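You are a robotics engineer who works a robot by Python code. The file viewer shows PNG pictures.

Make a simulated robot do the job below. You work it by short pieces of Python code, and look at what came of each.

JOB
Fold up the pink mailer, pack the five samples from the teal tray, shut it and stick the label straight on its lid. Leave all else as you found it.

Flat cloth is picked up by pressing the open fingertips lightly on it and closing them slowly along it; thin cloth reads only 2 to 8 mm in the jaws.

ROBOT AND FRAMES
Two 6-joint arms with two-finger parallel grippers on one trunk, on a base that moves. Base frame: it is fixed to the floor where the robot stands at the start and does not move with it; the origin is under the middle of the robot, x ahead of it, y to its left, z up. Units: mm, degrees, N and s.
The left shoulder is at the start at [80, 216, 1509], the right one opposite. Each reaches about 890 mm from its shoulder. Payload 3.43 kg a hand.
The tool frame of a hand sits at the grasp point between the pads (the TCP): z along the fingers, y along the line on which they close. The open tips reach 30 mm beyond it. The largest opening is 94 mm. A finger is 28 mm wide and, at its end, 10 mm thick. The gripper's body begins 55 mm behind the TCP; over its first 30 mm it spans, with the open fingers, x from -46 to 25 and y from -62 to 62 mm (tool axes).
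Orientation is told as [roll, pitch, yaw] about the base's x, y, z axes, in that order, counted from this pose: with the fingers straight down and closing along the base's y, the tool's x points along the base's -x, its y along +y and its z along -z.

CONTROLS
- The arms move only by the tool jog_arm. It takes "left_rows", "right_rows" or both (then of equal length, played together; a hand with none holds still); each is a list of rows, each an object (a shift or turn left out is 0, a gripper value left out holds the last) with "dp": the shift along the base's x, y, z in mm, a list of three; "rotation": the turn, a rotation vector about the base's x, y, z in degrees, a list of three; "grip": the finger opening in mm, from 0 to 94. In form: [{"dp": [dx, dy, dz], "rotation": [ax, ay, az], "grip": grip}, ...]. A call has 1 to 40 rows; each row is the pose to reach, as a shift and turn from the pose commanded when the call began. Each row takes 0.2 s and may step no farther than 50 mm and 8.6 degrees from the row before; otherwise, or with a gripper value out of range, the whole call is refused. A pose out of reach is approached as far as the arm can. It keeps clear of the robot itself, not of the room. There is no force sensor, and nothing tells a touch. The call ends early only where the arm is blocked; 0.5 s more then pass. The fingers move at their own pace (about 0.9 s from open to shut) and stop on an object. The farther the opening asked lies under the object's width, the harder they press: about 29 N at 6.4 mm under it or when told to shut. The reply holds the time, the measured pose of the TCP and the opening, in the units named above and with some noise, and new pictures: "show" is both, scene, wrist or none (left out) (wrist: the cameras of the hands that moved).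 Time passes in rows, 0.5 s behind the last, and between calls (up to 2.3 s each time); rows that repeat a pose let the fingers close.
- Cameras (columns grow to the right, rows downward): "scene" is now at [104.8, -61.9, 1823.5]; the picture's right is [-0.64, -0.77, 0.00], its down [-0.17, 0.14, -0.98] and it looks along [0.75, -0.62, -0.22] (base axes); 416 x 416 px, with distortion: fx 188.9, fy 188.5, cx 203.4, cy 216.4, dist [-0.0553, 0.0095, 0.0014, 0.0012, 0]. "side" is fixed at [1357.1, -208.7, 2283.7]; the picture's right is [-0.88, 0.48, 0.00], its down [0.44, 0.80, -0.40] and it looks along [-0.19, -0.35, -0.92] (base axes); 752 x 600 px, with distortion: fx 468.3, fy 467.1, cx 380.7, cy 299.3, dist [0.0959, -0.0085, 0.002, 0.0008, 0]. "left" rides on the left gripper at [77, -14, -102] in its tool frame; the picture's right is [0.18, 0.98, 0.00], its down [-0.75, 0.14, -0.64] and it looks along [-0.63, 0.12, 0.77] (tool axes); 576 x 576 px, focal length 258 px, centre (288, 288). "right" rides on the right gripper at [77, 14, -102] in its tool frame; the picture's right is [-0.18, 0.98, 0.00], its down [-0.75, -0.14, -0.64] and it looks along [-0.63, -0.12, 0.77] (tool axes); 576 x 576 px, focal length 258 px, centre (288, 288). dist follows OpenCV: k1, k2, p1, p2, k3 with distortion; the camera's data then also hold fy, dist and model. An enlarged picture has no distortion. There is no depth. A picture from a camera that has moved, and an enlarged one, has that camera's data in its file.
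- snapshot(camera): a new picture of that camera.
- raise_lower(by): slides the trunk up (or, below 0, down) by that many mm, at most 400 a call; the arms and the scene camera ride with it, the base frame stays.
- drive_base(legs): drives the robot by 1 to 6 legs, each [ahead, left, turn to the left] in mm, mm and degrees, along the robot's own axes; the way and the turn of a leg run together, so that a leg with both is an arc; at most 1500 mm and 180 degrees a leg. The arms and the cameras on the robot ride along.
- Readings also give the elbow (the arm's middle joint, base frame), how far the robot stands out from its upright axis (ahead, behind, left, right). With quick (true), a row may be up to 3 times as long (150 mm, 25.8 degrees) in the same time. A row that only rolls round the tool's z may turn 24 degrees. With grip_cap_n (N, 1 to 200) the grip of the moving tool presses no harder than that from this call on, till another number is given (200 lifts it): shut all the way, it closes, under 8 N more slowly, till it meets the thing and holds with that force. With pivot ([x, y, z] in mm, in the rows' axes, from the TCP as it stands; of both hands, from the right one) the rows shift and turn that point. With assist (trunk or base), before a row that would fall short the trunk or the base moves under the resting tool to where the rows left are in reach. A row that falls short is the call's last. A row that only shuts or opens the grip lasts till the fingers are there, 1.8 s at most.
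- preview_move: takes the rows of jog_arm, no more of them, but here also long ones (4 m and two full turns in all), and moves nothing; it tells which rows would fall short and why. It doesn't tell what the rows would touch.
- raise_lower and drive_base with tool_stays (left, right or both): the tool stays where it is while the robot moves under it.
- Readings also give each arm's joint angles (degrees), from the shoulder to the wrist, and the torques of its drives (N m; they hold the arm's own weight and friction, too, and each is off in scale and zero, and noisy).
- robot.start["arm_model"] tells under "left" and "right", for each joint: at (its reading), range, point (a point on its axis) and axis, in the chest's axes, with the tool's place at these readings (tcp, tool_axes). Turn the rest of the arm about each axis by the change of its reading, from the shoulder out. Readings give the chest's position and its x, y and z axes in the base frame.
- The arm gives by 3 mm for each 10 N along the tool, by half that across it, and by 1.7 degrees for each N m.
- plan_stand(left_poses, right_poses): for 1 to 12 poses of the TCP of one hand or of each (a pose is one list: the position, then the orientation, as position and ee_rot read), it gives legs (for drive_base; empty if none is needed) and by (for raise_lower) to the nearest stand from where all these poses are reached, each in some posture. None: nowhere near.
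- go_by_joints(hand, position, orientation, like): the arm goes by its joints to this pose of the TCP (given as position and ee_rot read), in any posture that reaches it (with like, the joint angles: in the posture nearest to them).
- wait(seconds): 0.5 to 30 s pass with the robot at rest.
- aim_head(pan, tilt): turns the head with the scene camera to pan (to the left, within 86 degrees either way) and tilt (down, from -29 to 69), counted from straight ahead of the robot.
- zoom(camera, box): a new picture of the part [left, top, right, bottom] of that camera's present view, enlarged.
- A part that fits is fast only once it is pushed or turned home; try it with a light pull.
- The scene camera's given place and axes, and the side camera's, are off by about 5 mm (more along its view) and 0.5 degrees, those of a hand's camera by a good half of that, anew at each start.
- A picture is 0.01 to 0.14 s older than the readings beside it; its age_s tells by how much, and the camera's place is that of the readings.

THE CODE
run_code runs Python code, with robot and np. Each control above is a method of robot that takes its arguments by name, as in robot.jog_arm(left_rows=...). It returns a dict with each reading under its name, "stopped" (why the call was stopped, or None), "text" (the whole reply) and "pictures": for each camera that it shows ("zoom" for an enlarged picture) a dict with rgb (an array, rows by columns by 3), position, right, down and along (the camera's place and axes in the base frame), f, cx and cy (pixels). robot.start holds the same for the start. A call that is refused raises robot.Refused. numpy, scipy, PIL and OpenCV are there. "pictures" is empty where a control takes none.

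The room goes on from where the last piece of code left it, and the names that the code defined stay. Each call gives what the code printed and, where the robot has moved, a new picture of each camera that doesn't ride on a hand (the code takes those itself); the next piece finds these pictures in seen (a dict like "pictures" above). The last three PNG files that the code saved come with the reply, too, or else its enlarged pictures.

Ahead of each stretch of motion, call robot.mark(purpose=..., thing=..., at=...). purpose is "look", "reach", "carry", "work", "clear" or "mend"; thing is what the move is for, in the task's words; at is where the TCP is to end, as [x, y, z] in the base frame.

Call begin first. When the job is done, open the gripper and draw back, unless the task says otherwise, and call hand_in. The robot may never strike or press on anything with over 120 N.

Request:
begin()

```text
The code runs in /workdir/runs/start0.
time_s: 0.0
left_position: [508.7, -29.1, 1091.0]
left_ee_rot: [0.0, 0.0, 0.1]
left_finger_gap: 93.9
left_joint angles: [-29.8, 25.6, 0.0, 88.9, 0.0, -114.5, 29.8]
left_joint torques: [0.37, 11.25, 0.02, 6.4, 0.03, -0.05, 0.05]
left_elbow: [246.5, 122.1, 1198.0]
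right_position: [347.9, -303.7, 1010.9]
right_ee_rot: [0.0, -0.1, 0.0]
right_finger_gap: 94.1
right_joint angles: [18.1, -10.7, 0.0, 120.1, 0.1, -109.4, -18.1]
right_joint torques: [0.43, 5.9, 0.39, 9.65, 0.05, 0.03, 0.07]
right_elbow: [51.6, -206.3, 1145.8]
trunk travel left (down, up): [-840.0, 0.0]
robot x, y, heading: [-0.0, -0.1, -0.3]
stands out: [563.0, 394.0, 365.0, 366.0]
chest position: [0.2, 0.0, 1508.8]
chest axes: [[1.0, 0.0, -0.0002], [0.0, 1.0, 0.0001], [0.0002, -0.0001, 1.0]]
head pan, tilt: [-39.7, 12.6]
at 0 s; pictures: scene, side
```

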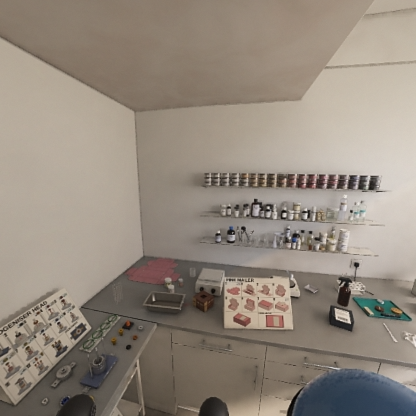

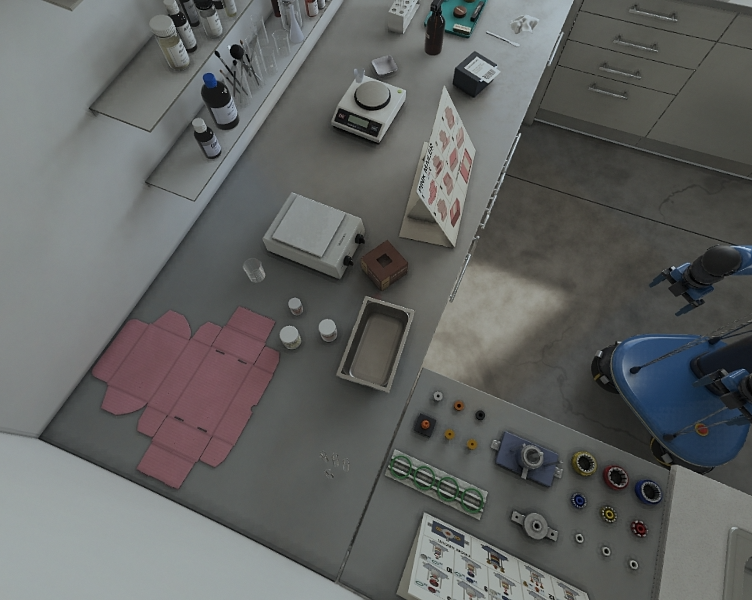

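```python
import json
print(robot.start.keys())
print(robot.start['text'])
print(json.dumps(robot.start['arm_model'],default=str))
from PIL import Image
def save(p,name,scale=1):
    im=Image.fromarray(np.asarray(p['rgb'] if isinstance(p,dict) else p).astype(np.uint8))
    if scale!=1: im=im.resize((int(im.width*scale),int(im.height*scale)),Image.LANCZOS)
    im.save(name)
r=robot.zoom(camera='scene',box=[218,268,298,338]); save(r['pictures']['zoom'],'a.png'); print({k:v for k,v in r['pictures']['zoom'].items() if k!='rgb'}, r['pictures']['zoom']['rgb'].shape)
r=robot.zoom(camera='scene',box=[320,265,416,355]); save(r['pictures']['zoom'],'b.png')
r=robot.zoom(camera='side',box=[80,280,300,500]); save(r['pictures']['zoom'],'c.png')
```

```text
dict_keys(['stopped', 'text', 'time_s', 'left_position', 'left_ee_rot', 'left_finger_gap', 'left_joint angles', 'left_joint torques', 'left_elbow', 'right_position', 'right_ee_rot', 'right_finger_gap', 'right_joint angles', 'right_joint torques', 'right_elbow', 'trunk travel left (down, up)', 'robot x, y, heading', 'stands out', 'chest position', 'chest axes', 'head pan, tilt', 'pictures', 'arm_model'])
time_s: 0.0
left_position: [508.7, -29.1, 1091.0]
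left_ee_rot: [0.0, 0.0, 0.1]
left_finger_gap: 93.9
left_joint angles: [-29.8, 25.6, 0.0, 88.9, 0.0, -114.5, 29.8]
left_joint torques: [0.37, 11.25, 0.02, 6.4, 0.03, -0.05, 0.05]
left_elbow: [246.5, 122.1, 1198.0]
right_position: [347.9, -303.7, 1010.9]
right_ee_rot: [0.0, -0.1, 0.0]
right_finger_gap: 94.1
right_joint angles: [18.1, -10.7, 0.0, 120.1, 0.1, -109.4, -18.1]
right_joint torques: [0.43, 5.9, 0.39, 9.65, 0.05, 0.03, 0.07]
right_elbow: [51.6, -206.3, 1145.8]
trunk travel left (down, up): [-840.0, 0.0]
robot x, y, heading: [-0.0, -0.1, -0.3]
stands out: [563.0, 394.0, 365.0, 366.0]
chest position: [0.2, 0.0, 1508.8]
chest axes: [[1.0, 0.0, -0.0002], [0.0, 1.0, 0.0001], [0.0002, -0.0001, 1.0]]
head pan, tilt: [-39.7, 12.6]
{"left": {"at": [-29.77, 25.65, 0.0, 88.9, 0.0, -114.55, 29.77], "range": [[-107.0, 107.0], [-66.0, 124.0], [0.0, 0.0], [2.0, 147.0], [-164.0, 164.0], [-115.0, 115.0], [-172.0, 172.0]], "point": [[79.7, 215.7, 102.1], [79.7, 215.7, 0.2], [120.6, 192.4, -97.8], [244.9, 121.3, -310.5], [338.5, 67.7, -301.9], [509.0, -29.8, -212.1], [509.0, -29.8, -282.1]], "axis": [[-0.0002, 0.0001, 1.0], [-0.4964, -0.8681, 0.0], [0.0, 0.0, 0.0], [-0.4964, -0.8681, 0.0], [-0.7895, 0.4515, -0.4156], [-0.4964, -0.8681, -0.0001], [-0.0002, 0.0001, 1.0]], "slides": [false, false, false, false, false, false, false], "tcp": [509.0, -29.8, -417.1], "tool_axes": [[-1.0, 0.0, -0.0002], [0.0, 1.0, -0.0001], [0.0002, -0.0001, -1.0]]}, "right": {"at": [18.09, -10.66, 0.0, 120.14, 0.06, -109.43, -18.08], "range": [[-107.0, 107.0], [-66.0, 124.0], [0.0, 0.0], [2.0, 147.0], [-164.0, 164.0], [-115.0, 115.0], [-172.0, 172.0]], "point": [[79.7, -215.5, 102.1], [79.7, -215.5, 0.2], [60.6, -209.3, -106.6], [50.6, -206.0, -362.8], [153.4, -239.6, -363.8], [346.9, -302.8, -291.7], [347.0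, -302.8, -361.7]], "axis": [[0.0002, -0.0001, -1.0], [-0.3104, -0.9506, 0.0], [0.0, 0.0, 0.0], [-0.3104, -0.9506, 0.0], [0.8961, -0.2926, 0.3336], [-0.3101, -0.9507, -0.0009], [0.0012, 0.0006, -1.0]], "slides": [false, false, false, false, false, false, false], "tcp": [347.2, -302.7, -496.7], "tool_axes": [[-1.0, -0.0002, -0.0012], [-0.0002, 1.0, 0.0006], [0.0012, 0.0006, -1.0]]}}
{'position': array([ 104.8,  -61.9, 1823.5]), 'right': array([-6.382e-01, -7.699e-01,  1.000e-04]), 'down': array([-0.1679,  0.1391, -0.9759]), 'along': array([ 0.7514, -0.6228, -0.2181]), 'f': 948.1, 'cx': -73.6, 'cy': -237.5, 'age_s': 0.022} (416, 416, 3)
at 0 s; pictures: a.png, b.png, c.png
```

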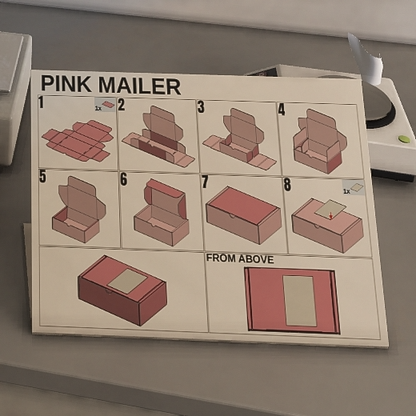

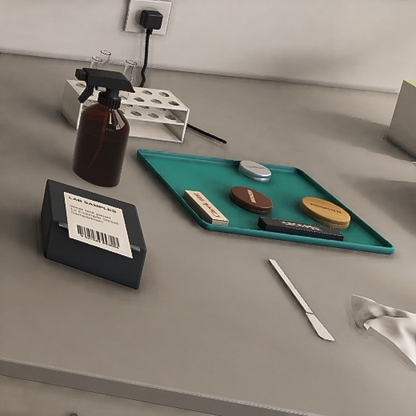

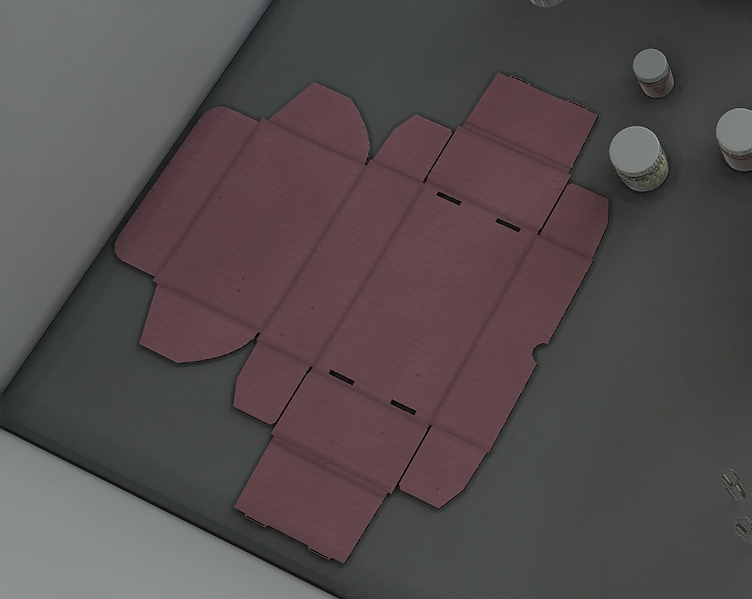

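```python
r=robot.zoom(camera='scene',box=[222,282,258,318]); save(r['pictures']['zoom'],'a.png',2)
r=robot.zoom(camera='scene',box=[254,282,292,320]); save(r['pictures']['zoom'],'b.png',2)
r=robot.zoom(camera='scene',box=[250,298,294,334]); save(r['pictures']['zoom'],'c.png',2)
```

```text
at 0 s; pictures: a.png, b.png, c.png
```

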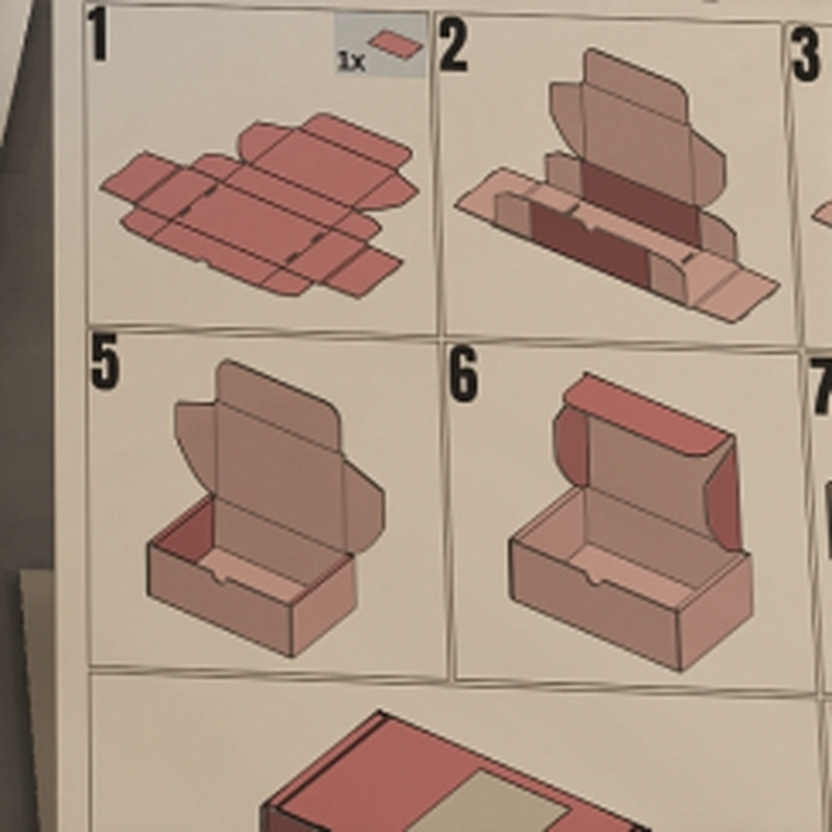

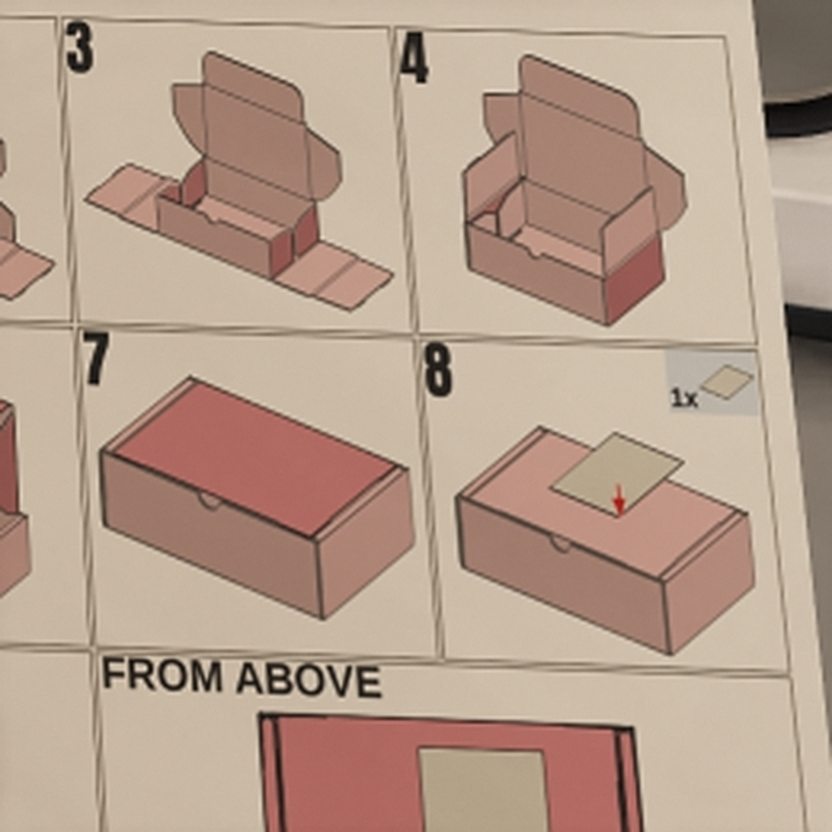

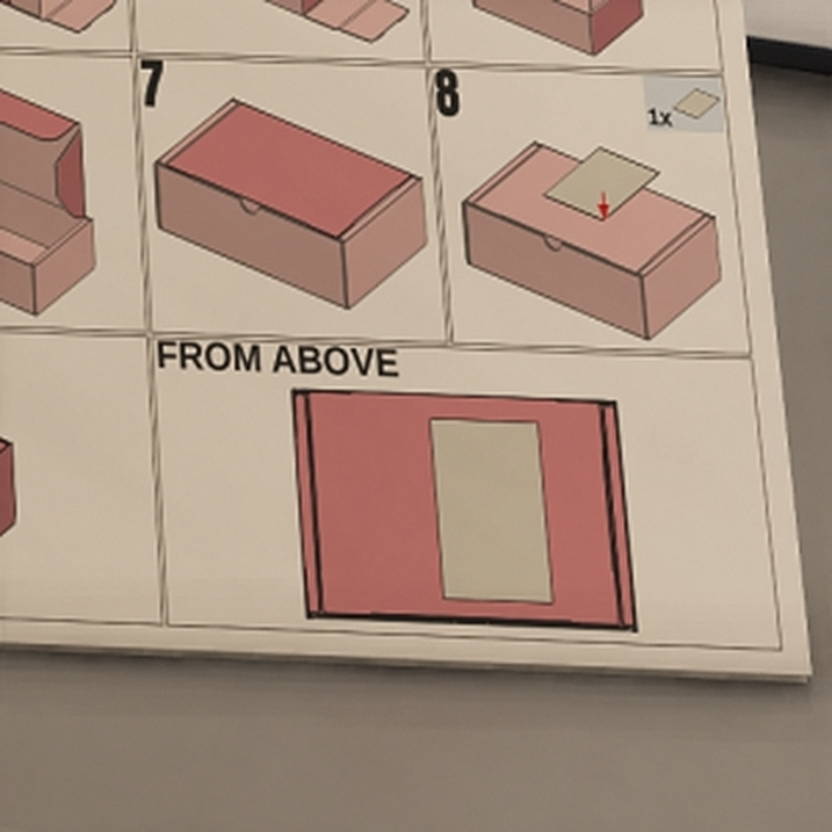

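```python
import cv2
def ray(p,u,v):
    f=p['f']; fy=p.get('fy',f)
    x=(u-p['cx'])/f; y=(v-p['cy'])/fy
    if p.get('dist') is not None and np.any(np.array(p['dist'])!=0):
        K=np.array([[f,0,p['cx']],[0,fy,p['cy']],[0,0,1.]])
        x,y=cv2.undistortPointsIter(np.array([[[u,v]]],float),K,np.array(p['dist'],float),None,None,(3,100,1e-9))[0,0]
    d=np.array(p['along'])+x*np.array(p['right'])+y*np.array(p['down'])
    return np.array(p['position'],float),d/np.linalg.norm(d)
def onz(p,u,v,z):
    o,d=ray(p,u,v); return o+d*(z-o[2])/d[2]
def tri(*obs):
    A=np.zeros((3,3));b=np.zeros(3);R=[]
    for p,u,v in obs:
        o,d=ray(p,u,v);M=np.eye(3)-np.outer(d,d);A+=M;b+=M@o;R.append((o,M))
    X=np.linalg.solve(A,b)
    return X,[round(float(np.linalg.norm(M@(X-o))),1) for o,M in R]
def proj(p,X):
    X=np.atleast_2d(np.array(X,float))-np.array(p['position'])
    z=X@np.array(p['along']);x=X@np.array(p['right'])/z;y=X@np.array(p['down'])/z
    if p.get('dist') is not None:
        k1,k2,p1,p2,k3=p['dist'];r2=x*x+y*y;k=1+k1*r2+k2*r2**2+k3*r2**3
        x,y=x*k+2*p1*x*y+p2*(r2+2*x*x),y*k+p1*(r2+2*y*y)+2*p2*x*y
    return np.stack([p['cx']+p['f']*x,p['cy']+p.get('fy',p['f'])*y],1)
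np.set_printoptions(precision=1,suppress=True)
S0=robot.start['pictures']
for k in S0: print(k,{a:b for a,b in S0[k].items() if a!='rgb'})
zs=robot.zoom(camera='scene',box=[120,245,200,325])['pictures']['zoom']; save(zs,'a.png',2)
zd=robot.zoom(camera='side',box=[220,180,520,480])['pictures']['zoom']; save(zd,'b.png')
zb=robot.zoom(camera='side',box=[80,280,300,500])['pictures']['zoom']
print(zd['rgb'].shape,zb['rgb'].shape)
ze=robot.zoom(camera='side',box=[380,0,560,140])['pictures']['zoom']; save(ze,'c.png')
```

```text
scene {'position': array([ 104.8,  -61.9, 1823.5]), 'right': array([-0.6, -0.8,  0. ]), 'down': array([-0.2,  0.1, -1. ]), 'along': array([ 0.8, -0.6, -0.2]), 'f': 188.9, 'cx': 203.4, 'cy': 216.4, 'fy': 188.5, 'dist': array([-0.1,  0. ,  0. ,  0. ,  0. ]), 'model': 'radial', 'age_s': 0.022}
right {'position': array([ 271.1, -289.4, 1113.2]), 'right': array([0.2, 1. , 0. ]), 'down': array([ 0.8, -0.1,  0.6]), 'along': array([ 0.6, -0.1, -0.8]), 'f': 258.4, 'cx': 288.0, 'cy': 288.0, 'age_s': 0.036}
left {'position': array([ 431.7,  -45.6, 1191.2]), 'right': array([-0.2,  1. , -0. ]), 'down': array([0.8, 0.1, 0.6]), 'along': array([ 0.6,  0.1, -0.8]), 'f': 258.4, 'cx': 288.0, 'cy': 288.0, 'age_s': 0.026}
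side {'position': array([1357.1, -208.7, 2283.7]), 'right': array([-0.9,  0.5,  0. ]), 'down': array([ 0.4,  0.8, -0.4]), 'along': array([-0.2, -0.4, -0.9]), 'f': 468.3, 'cx': 380.7, 'cy': 299.3, 'fy': 467.1, 'dist': array([ 0.1, -0. ,  0. ,  0. ,  0. ]), 'model': 'radial', 'age_s': 0.033}
(599, 752, 3) (599, 752, 3)
at 0 s; pictures: a.png, b.png, c.png
```

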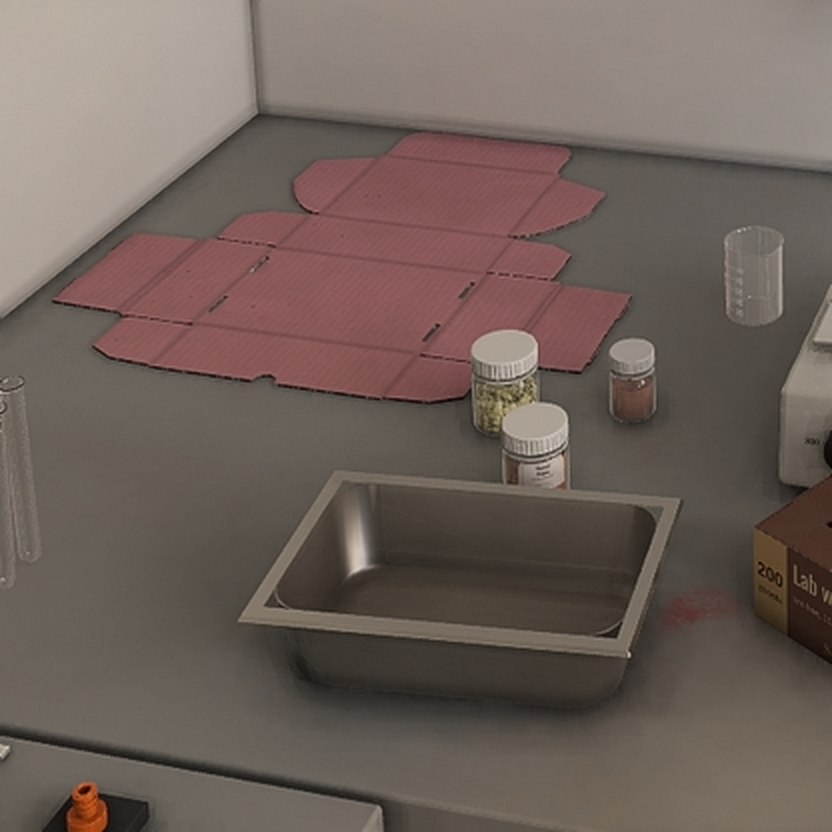

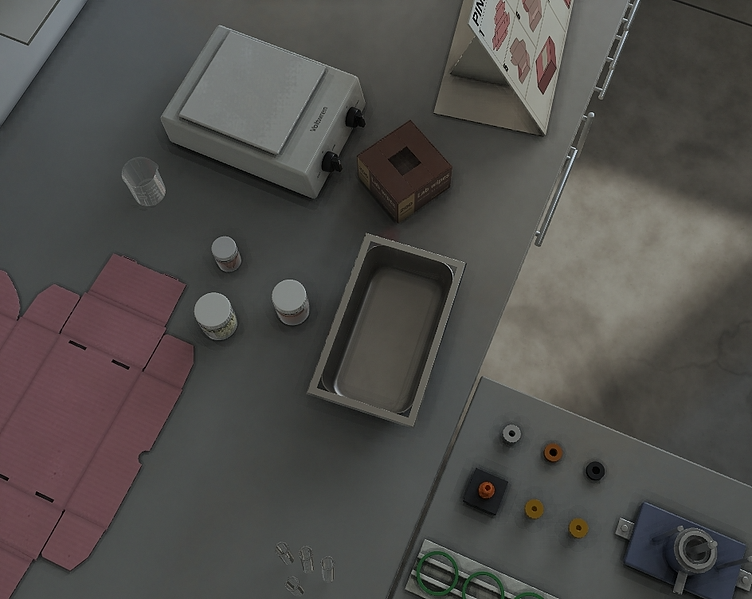

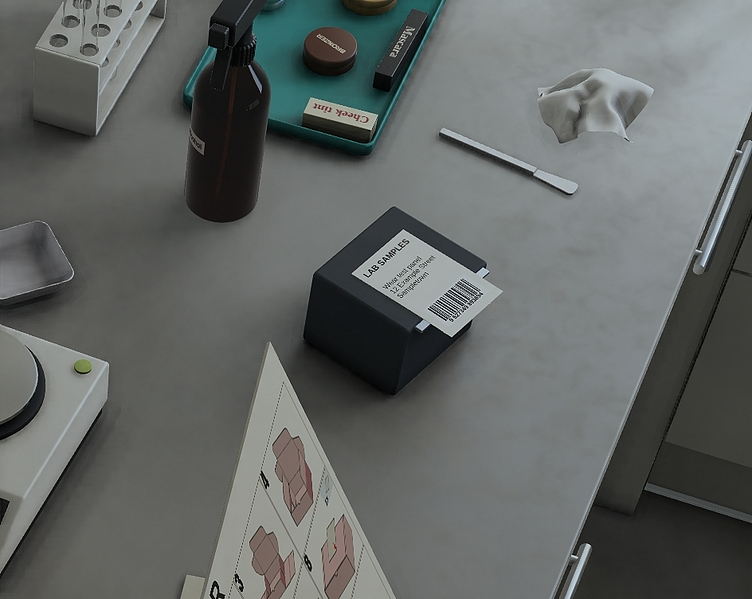

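```python
h=lambda u,v,s=2:((u+.5)/s-.5,(v+.5)/s-.5)
for a,b in [((259,264),(341,377)),((218,303),(403,407)),((466,290),(449,199)),((431,332),(508,225)),((52,299),(344,563)),((130,235),(235,508)),((633,295),(499,73)),((583,372),(599,113)),((258,113),(0,428))]:
    print(tri((zs,*h(*a)),(zb,*b)))
print('tray')
for a,b in [((336,471),(308,393)),((682,498),(366,234)),((238,620),(414,425)),((629,655),(465,261)),((380,804),(482,377)),((504,345),(214,309)),((535,420),(290,296)),((632,348),(224,249))]:
    print(tri((zs,*h(*a)),(zd,*b)))
```

```text
(array([1743.3, -677.7,  917. ]), [7.4, 7.4])
(array([1697.5, -619.1,  917. ]), [6.3, 6.3])
(array([1575.7, -806.4,  915.9]), [5.9, 5.9])
(array([1530.3, -747.6,  915.6]), [6.1, 6.1])
(array([1800.4, -504.4,  917.6]), [7.3, 7.3])
(array([1878.7, -603.9,  917.3]), [9.0, 9.0])
(array([1471.3, -921.8,  914.2]), [4.8, 4.8])
(array([1391.2, -820.4,  913.7]), [6.2, 6.2])
(array([2062.5, -801.5,  921.1]), [0.9, 0.9])
tray
(array([1306.3, -558.6,  975.4]), [5.0, 5.0])
(array([1118.8, -737.2,  974.3]), [4.3, 4.3])
(array([1197.7, -444. ,  974.2]), [7.9, 7.9])
(array([1009.8, -624.6,  971.7]), [7.0, 7.0])
(array([1064.6, -473.3,  907.4]), [5.0, 5.0])
(array([1370.8, -734.4,  981.4]), [5.3, 5.3])
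(array([1264.4, -700.9,  979.3]), [4.4, 4.4])
(array([1317.5, -821.9,  968.8]), [3.6, 3.6])
at 0 s; pictures: none, as the robot has not moved
```

```python
def ortho(p,x0,x1,y0,y1,z,res,grid=100,T=None):
    # picture: right = +x , up = +y (of frame T: (origin, ex, ey))
    xs=np.arange(x0,x1,res);ys=np.arange(y1,y0,-res)
    X,Y=np.meshgrid(xs,ys)
    P=np.stack([X.ravel(),Y.ravel(),np.full(X.size,float(z))],1)
    if T is not None: P=P@T[:3,:3].T+T[:3,3]
    uv=proj(p,P).astype(np.float32)
    front=((P-p['position'])@p['along'])>0
    uv[~front]=-10
    im=cv2.remap(np.ascontiguousarray(p['rgb']),uv[:,0].reshape(X.shape),uv[:,1].reshape(X.shape),cv2.INTER_CUBIC)
    if grid:
        ov=im.copy()
        for x in np.arange(np.ceil(x0/grid)*grid,x1,grid):
            u=int(round((x-x0)/res));cv2.line(ov,(u,0),(u,im.shape[0]),(255,255,0),1);cv2.putText(im,str(int(x)),(u+2,12),0,0.35,(0,255,255),1)
        for y in np.arange(np.ceil(y0/grid)*grid,y1,grid):
            v=int(round((y1-y)/res));cv2.line(ov,(0,v),(im.shape[1],v),(255,255,0),1);cv2.putText(im,str(int(y)),(2,v-2),0,0.35,(0,255,255),1)
        im=cv2.addWeighted(im,0.75,ov,0.25,0)
    return im
save(ortho(S0['side'],-200,2300,-2100,400,913,2.2,200),'a.png')
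save(ortho(S0['scene'],-1000,2300,-2600,700,913,3,200),'b.png')
save(S0['scene'],'c.png',2.5)
```

```text
at 0 s; pictures: a.png, b.png, c.png
```

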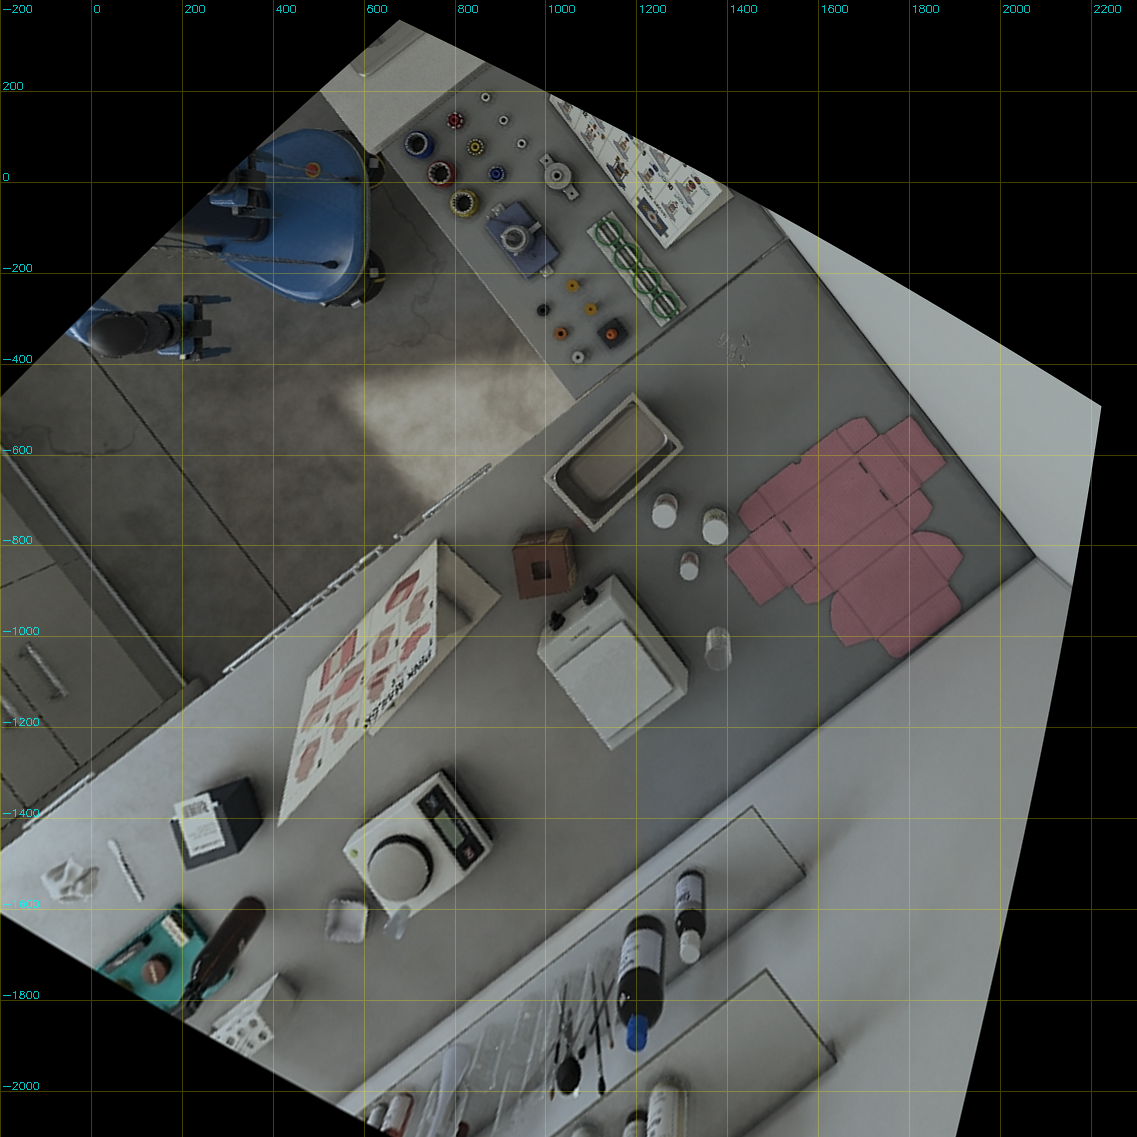

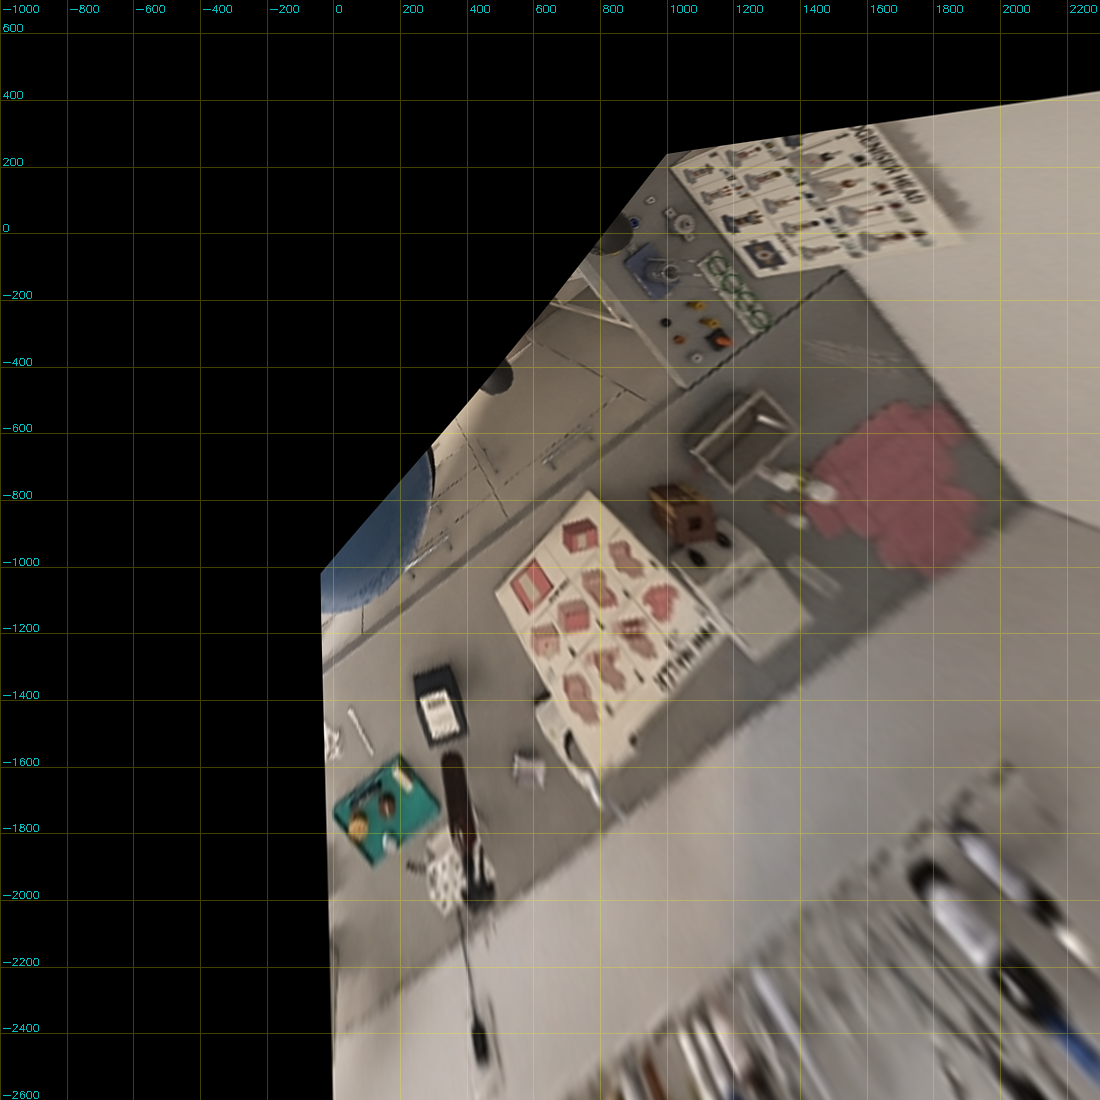

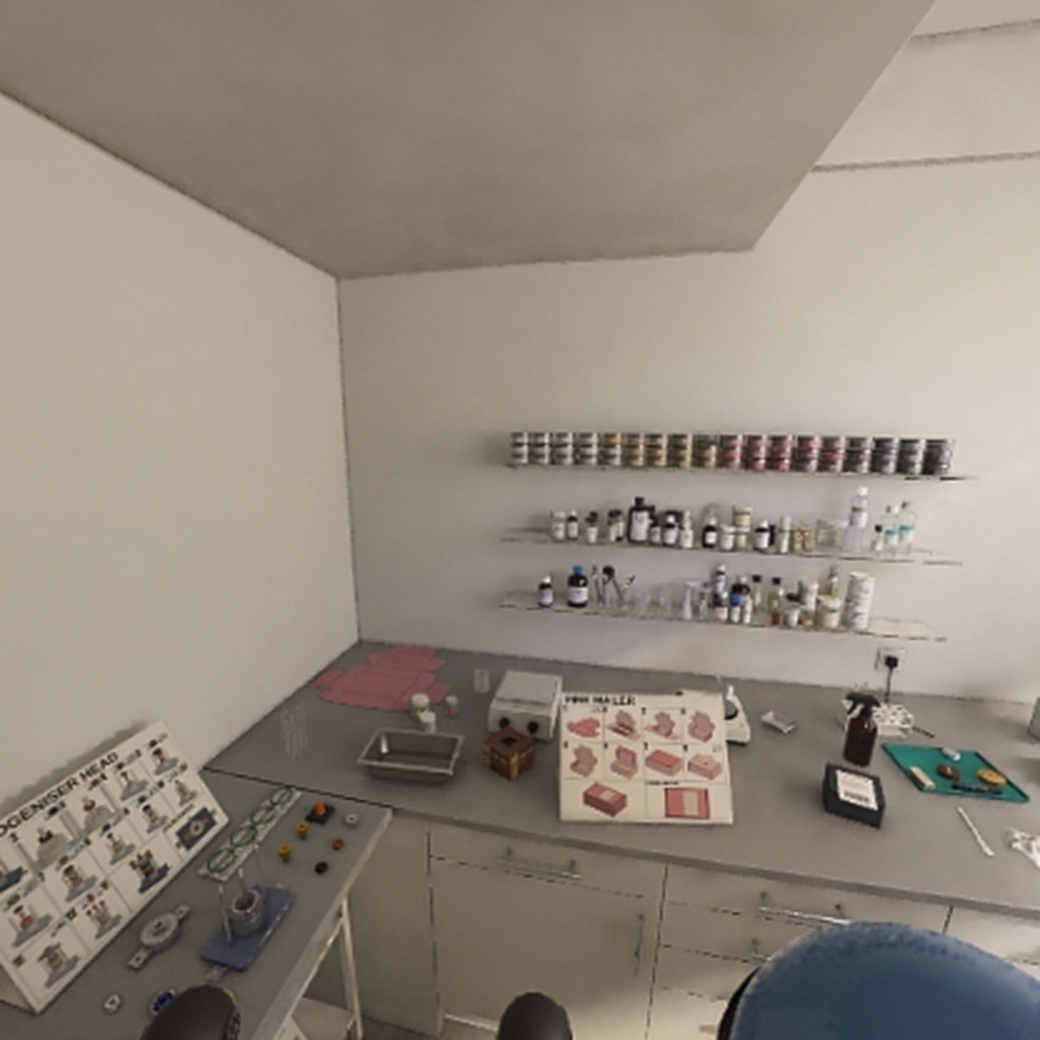

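```python
robot.mark(purpose='look',thing='bench by the teal tray',at=[347.9,-303.7,1010.9])
r=robot.aim_head(pan=-86,tilt=25)
S1=r['pictures']['scene']; save(S1,'a.png',2.5)
print(r['text'])
th=np.radians(37.7)
TB=np.eye(4); TB[:3,0]=[-np.cos(th),-np.sin(th),0]; TB[:3,1]=[np.sin(th),-np.cos(th),0]
save(ortho(S1,-1200,2600,-200,2100,913,3,200,TB),'b.png')
z=robot.zoom(camera='side',box=[300,430,380,494])['pictures']['zoom']; save(z,'c.png')
```

```text
time_s: 1.5
left_position: [508.7, -29.1, 1091.0]
left_ee_rot: [0.0, 0.0, 0.1]
left_finger_gap: 93.9
left_joint angles: [-29.8, 25.6, 0.0, 88.9, 0.0, -114.5, 29.8]
left_joint torques: [0.97, 12.01, 0.14, 6.05, -0.03, -0.03, 0.09]
left_elbow: [246.5, 122.1, 1198.0]
right_position: [347.8, -303.7, 1010.9]
right_ee_rot: [0.0, -0.1, 0.0]
right_finger_gap: 94.1
right_joint angles: [18.1, -10.7, 0.0, 120.1, 0.1, -109.4, -18.1]
right_joint torques: [0.35, 6.11, 0.61, 9.6, 0.07, 0.06, 0.05]
right_elbow: [51.6, -206.3, 1145.8]
trunk travel left (down, up): [-840.0, 0.0]
robot x, y, heading: [-0.0, -0.1, -0.3]
stands out: [562.0, 394.0, 365.0, 366.0]
chest position: [0.1, 0.1, 1508.8]
chest axes: [[1.0, 0.0, -0.0001], [0.0, 1.0, 0.0], [0.0001, 0.0, 1.0]]
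head pan, tilt: [-85.9, 25.1]
at 2 s; pictures: scene, side, a.png, b.png, c.png
```

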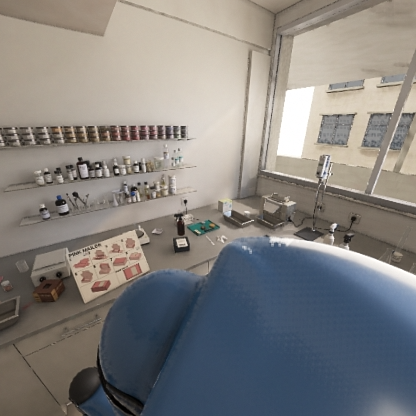

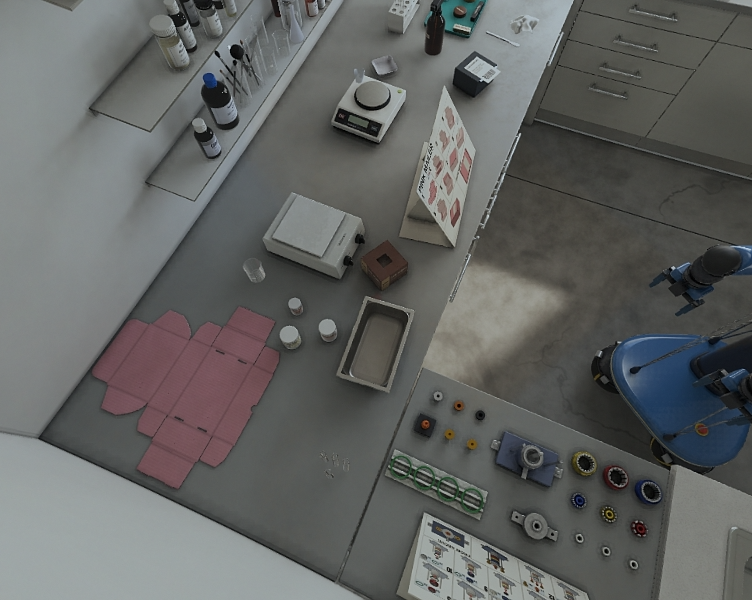

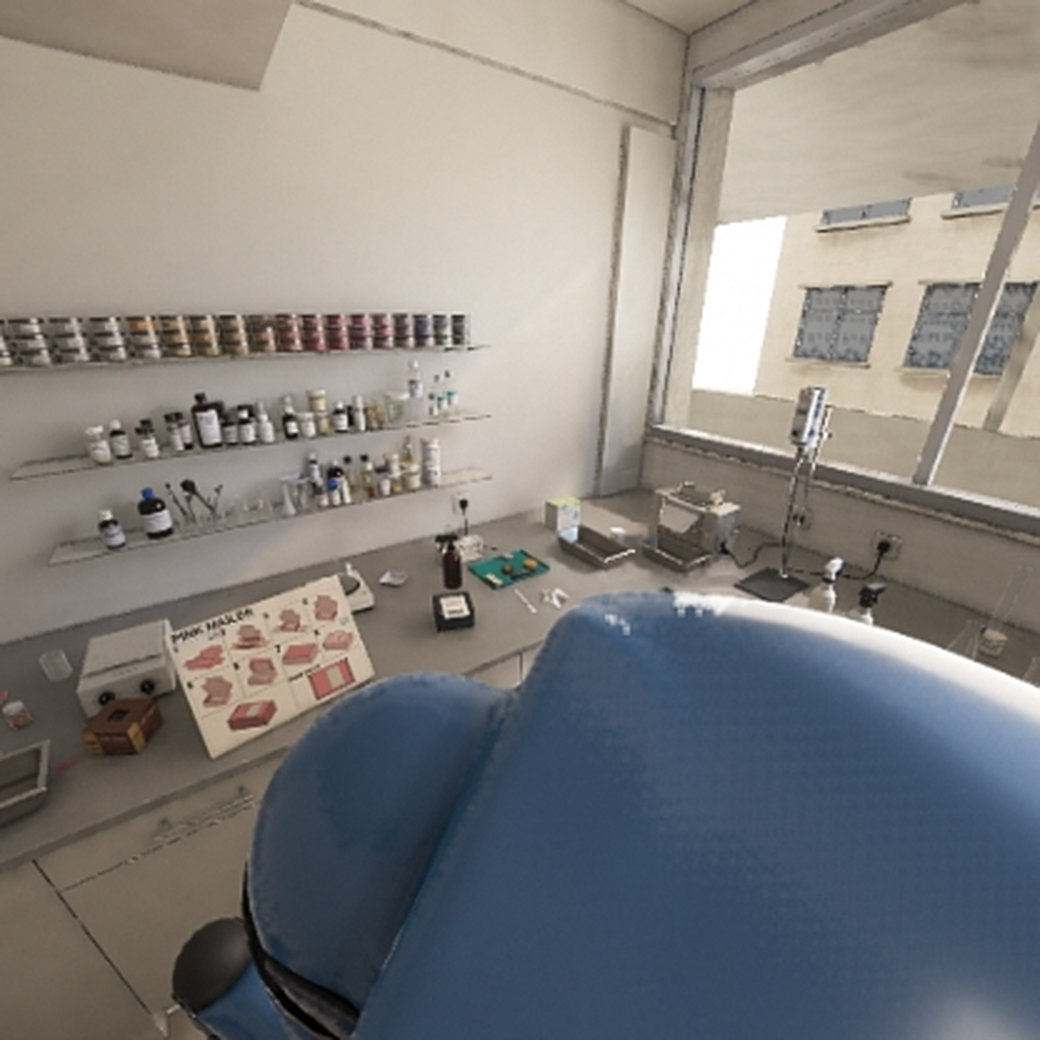

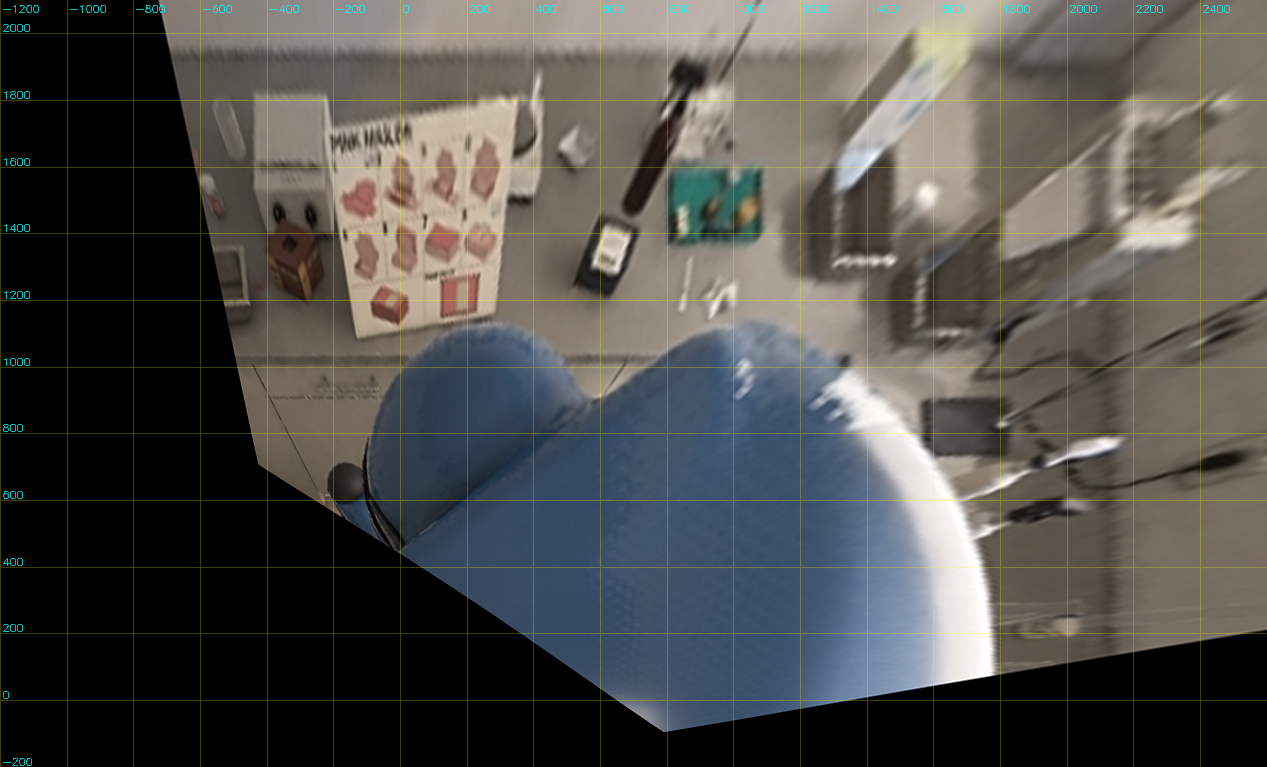

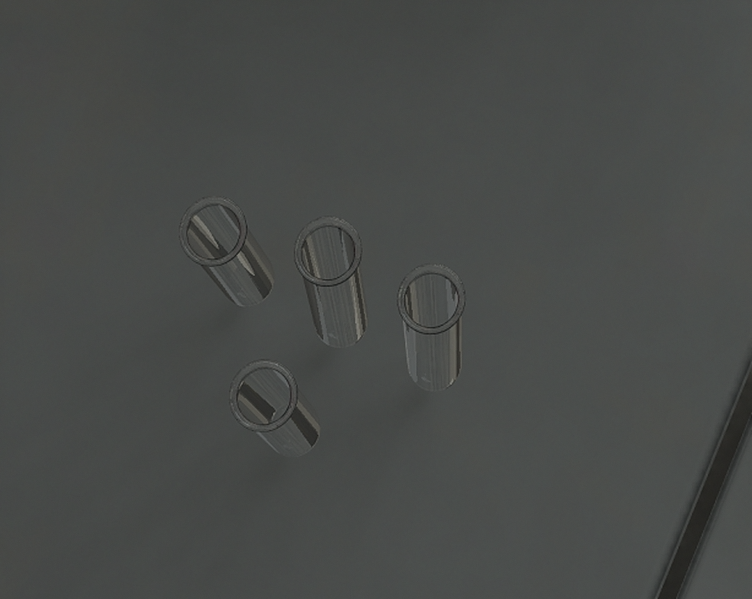

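```python
B2W=lambda p:TB[:3,:3]@np.array(p,float)
W2B=lambda p:TB[:3,:3].T@np.array(p,float)
for name,pb in [('centre',[-858,1566,945]),('front',[-858,1450,945]),('frontright',[-720,1470,945]),('rflap',[-600,1560,945]),('lid',[-858,1780,945])]:
  for rot in ([0,0,-30],[0,-30,-25],[0,-45,-25],[0,-60,-25],[0,-80,-25]):
    pw=B2W(pb)
    for hand in ('left','right'):
        try:
            r=robot.plan_stand(**{hand+'_poses':[list(pw)+rot]})
            print(name,rot,hand,r['text'].replace('\n',' | ')[:200])
        except Exception as e: print(name,rot,hand,'ERR',e)
save(ortho(S0['side'],-1200,1200,-200,2000,913,2,100,TB),'a.png')
```

```text
centre [0, 0, -30] left legs: None | by: None
centre [0, 0, -30] right legs: None | by: None
centre [0, -30, -25] left legs: None | by: None
centre [0, -30, -25] right legs: None | by: None
centre [0, -45, -25] left legs: [[675.0, -375.0, 0.0], [0.0, 0.0, -90.0]] | by: -400.0
centre [0, -45, -25] right legs: [[675.0, -375.0, 0.0], [0.0, 0.0, 60.0]] | by: -400.0
centre [0, -60, -25] left legs: [[675.0, -375.0, 0.0], [0.0, 0.0, -90.0]] | by: -400.0
centre [0, -60, -25] right legs: [[675.0, -375.0, 0.0], [0.0, 0.0, 30.0]] | by: -400.0
centre [0, -80, -25] left legs: [[675.0, -375.0, 0.0], [0.0, 0.0, -90.0]] | by: -500.0
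centre [0, -80, -25] right legs: [[675.0, -375.0, 0.0], [0.0, 0.0, 30.0]] | by: -500.0
front [0, 0, -30] left legs: None | by: None
front [0, 0, -30] right legs: None | by: None
front [0, -30, -25] left legs: [[675.0, -375.0, 0.0], [0.0, 0.0, -90.0]] | by: -400.0
front [0, -30, -25] right legs: [[675.0, -375.0, 0.0], [0.0, 0.0, 60.0]] | by: -400.0
front [0, -45, -25] left legs: [[675.0, -375.0, 0.0], [0.0, 0.0, -90.0]] | by: -400.0
front [0, -45, -25] right legs: [[675.0, -375.0, 0.0], [0.0, 0.0, 60.0]] | by: -400.0
front [0, -60, -25] left legs: [[675.0, -375.0, 0.0], [0.0, 0.0, -60.0]] | by: -400.0
front [0, -60, -25] right legs: [[675.0, -375.0, 0.0], [0.0, 0.0, 30.0]] | by: -400.0
front [0, -80, -25] left legs: [[675.0, -375.0, 0.0], [0.0, 0.0, -60.0]] | by: -400.0
front [0, -80, -25] right legs: [[675.0, -375.0, 0.0], [0.0, 0.0, 30.0]] | by: -400.0
frontright [0, 0, -30] left legs: [[675.0, -375.0, 0.0], [0.0, 0.0, -90.0]] | by: -300.0
frontright [0, 0, -30] right legs: [[675.0, -375.0, 0.0], [0.0, 0.0, 60.0]] | by: -300.0
frontright [0, -30, -25] left legs: [[675.0, -375.0, 0.0], [0.0, 0.0, -90.0]] | by: -300.0
frontright [0, -30, -25] right legs: [[675.0, -375.0, 0.0], [0.0, 0.0, 30.0]] | by: -400.0
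frontright [0, -45, -25] left legs: [[675.0, -375.0, 0.0], [0.0, 0.0, -60.0]] | by: -400.0
frontright [0, -45, -25] right legs: [[675.0, -375.0, 0.0], [0.0, 0.0, 15.0]] | by: -300.0
frontright [0, -60, -25] left legs: [[675.0, -375.0, 0.0], [0.0, 0.0, -60.0]] | by: -300.0
frontright [0, -60, -25] right legs: [[675.0, -300.0, 0.0], [0.0, 0.0, 15.0]] | by: -300.0
frontright [0, -80, -25] left legs: [[675.0, -375.0, 0.0], [0.0, 0.0, -60.0]] | by: -300.0
frontright [0, -80, -25] right legs: [[675.0, -375.0, 0.0]] | by: -400.0
rflap [0, 0, -30] left legs: None | by: None
rflap [0, 0, -30] right legs: None | by: None
rflap [0, -30, -25] left legs: [[675.0, -375.0, 0.0], [0.0, 0.0, -90.0]] | by: -400.0
rflap [0, -30, -25] right legs: [[675.0, -375.0, 0.0], [0.0, 0.0, 30.0]] | by: -400.0
rflap [0, -45, -25] left legs: [[675.0, -375.0, 0.0], [0.0, 0.0, -90.0]] | by: -300.0
rflap [0, -45, -25] right legs: [[675.0, -375.0, 0.0], [0.0, 0.0, 15.0]] | by: -400.0
rflap [0, -60, -25] left legs: [[600.0, -450.0, 0.0], [0.0, 0.0, -90.0]] | by: -300.0
rflap [0, -60, -25] right legs: [[675.0, -375.0, 0.0], [0.0, 0.0, 15.0]] | by: -300.0
rflap [0, -80, -25] left legs: [[600.0, -450.0, 0.0], [0.0, 0.0, -60.0]] | by: -500.0
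rflap [0, -80, -25] right legs: [[675.0, -375.0, 0.0]] | by: -400.0
lid [0, 0, -30] left legs: None | by: None
lid [0, 0, -30] right legs: None | by: None
lid [0, -30, -25] left legs: None | by: None
lid [0, -30, -25] right legs: None | by: None
lid [0, -45, -25] left legs: None | by: None
lid [0, -45, -25] right legs: None | by: None
lid [0, -60, -25] left legs: None | by: None
lid [0, -60, -25] right legs: None | by: None
lid [0, -80, -25] left legs: None | by: None
lid [0, -80, -25] right legs: None | by: None
at 2 s; pictures: scene, side, a.png
```

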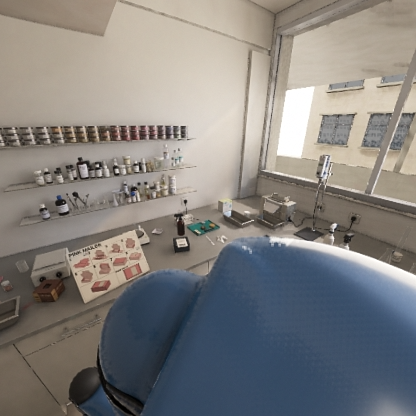

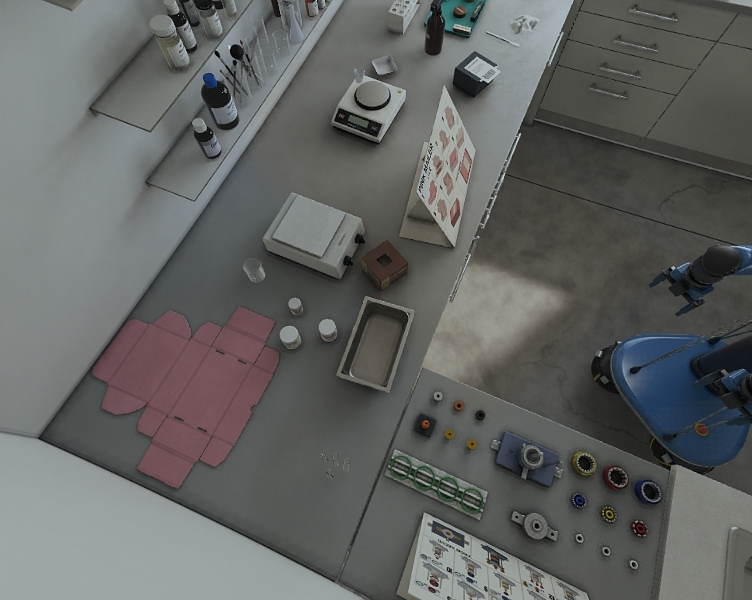

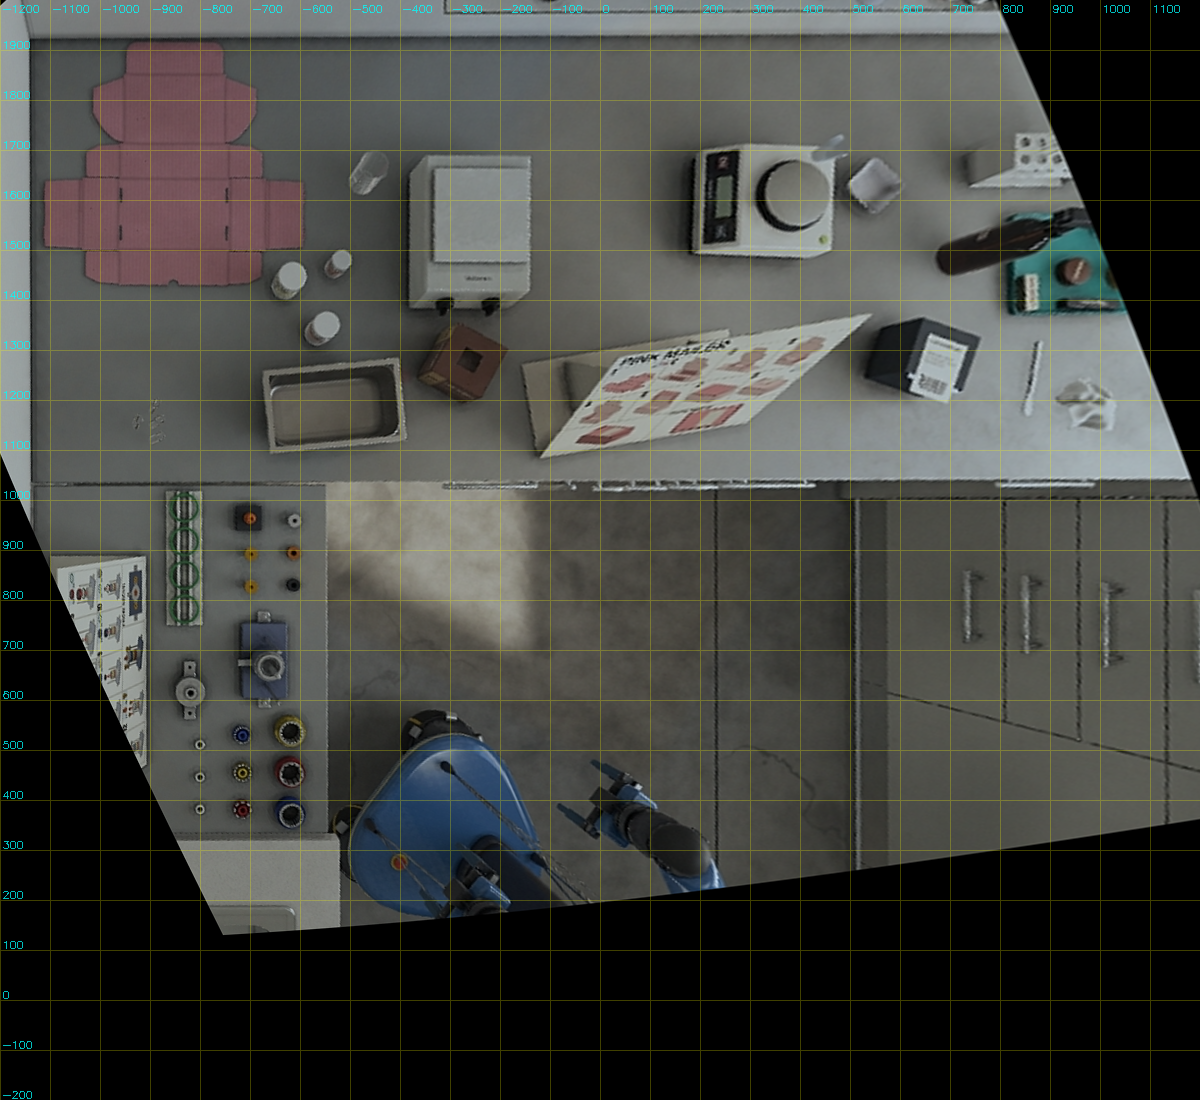

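```python
z=robot.zoom(camera='side',box=[560,280,752,500])['pictures']['zoom']; zbase=z; save(z,'a.png',1.4)
save(ortho(z,-400,600,-500,500,250,1.2,100),'b.png')
zl=robot.zoom(camera='scene',box=[0,260,140,416])['pictures']['zoom']; save(zl,'c.png',2)
save(S0['left'],'d.png'); 
```

```text
at 2 s; pictures: b.png, c.png, d.png
```

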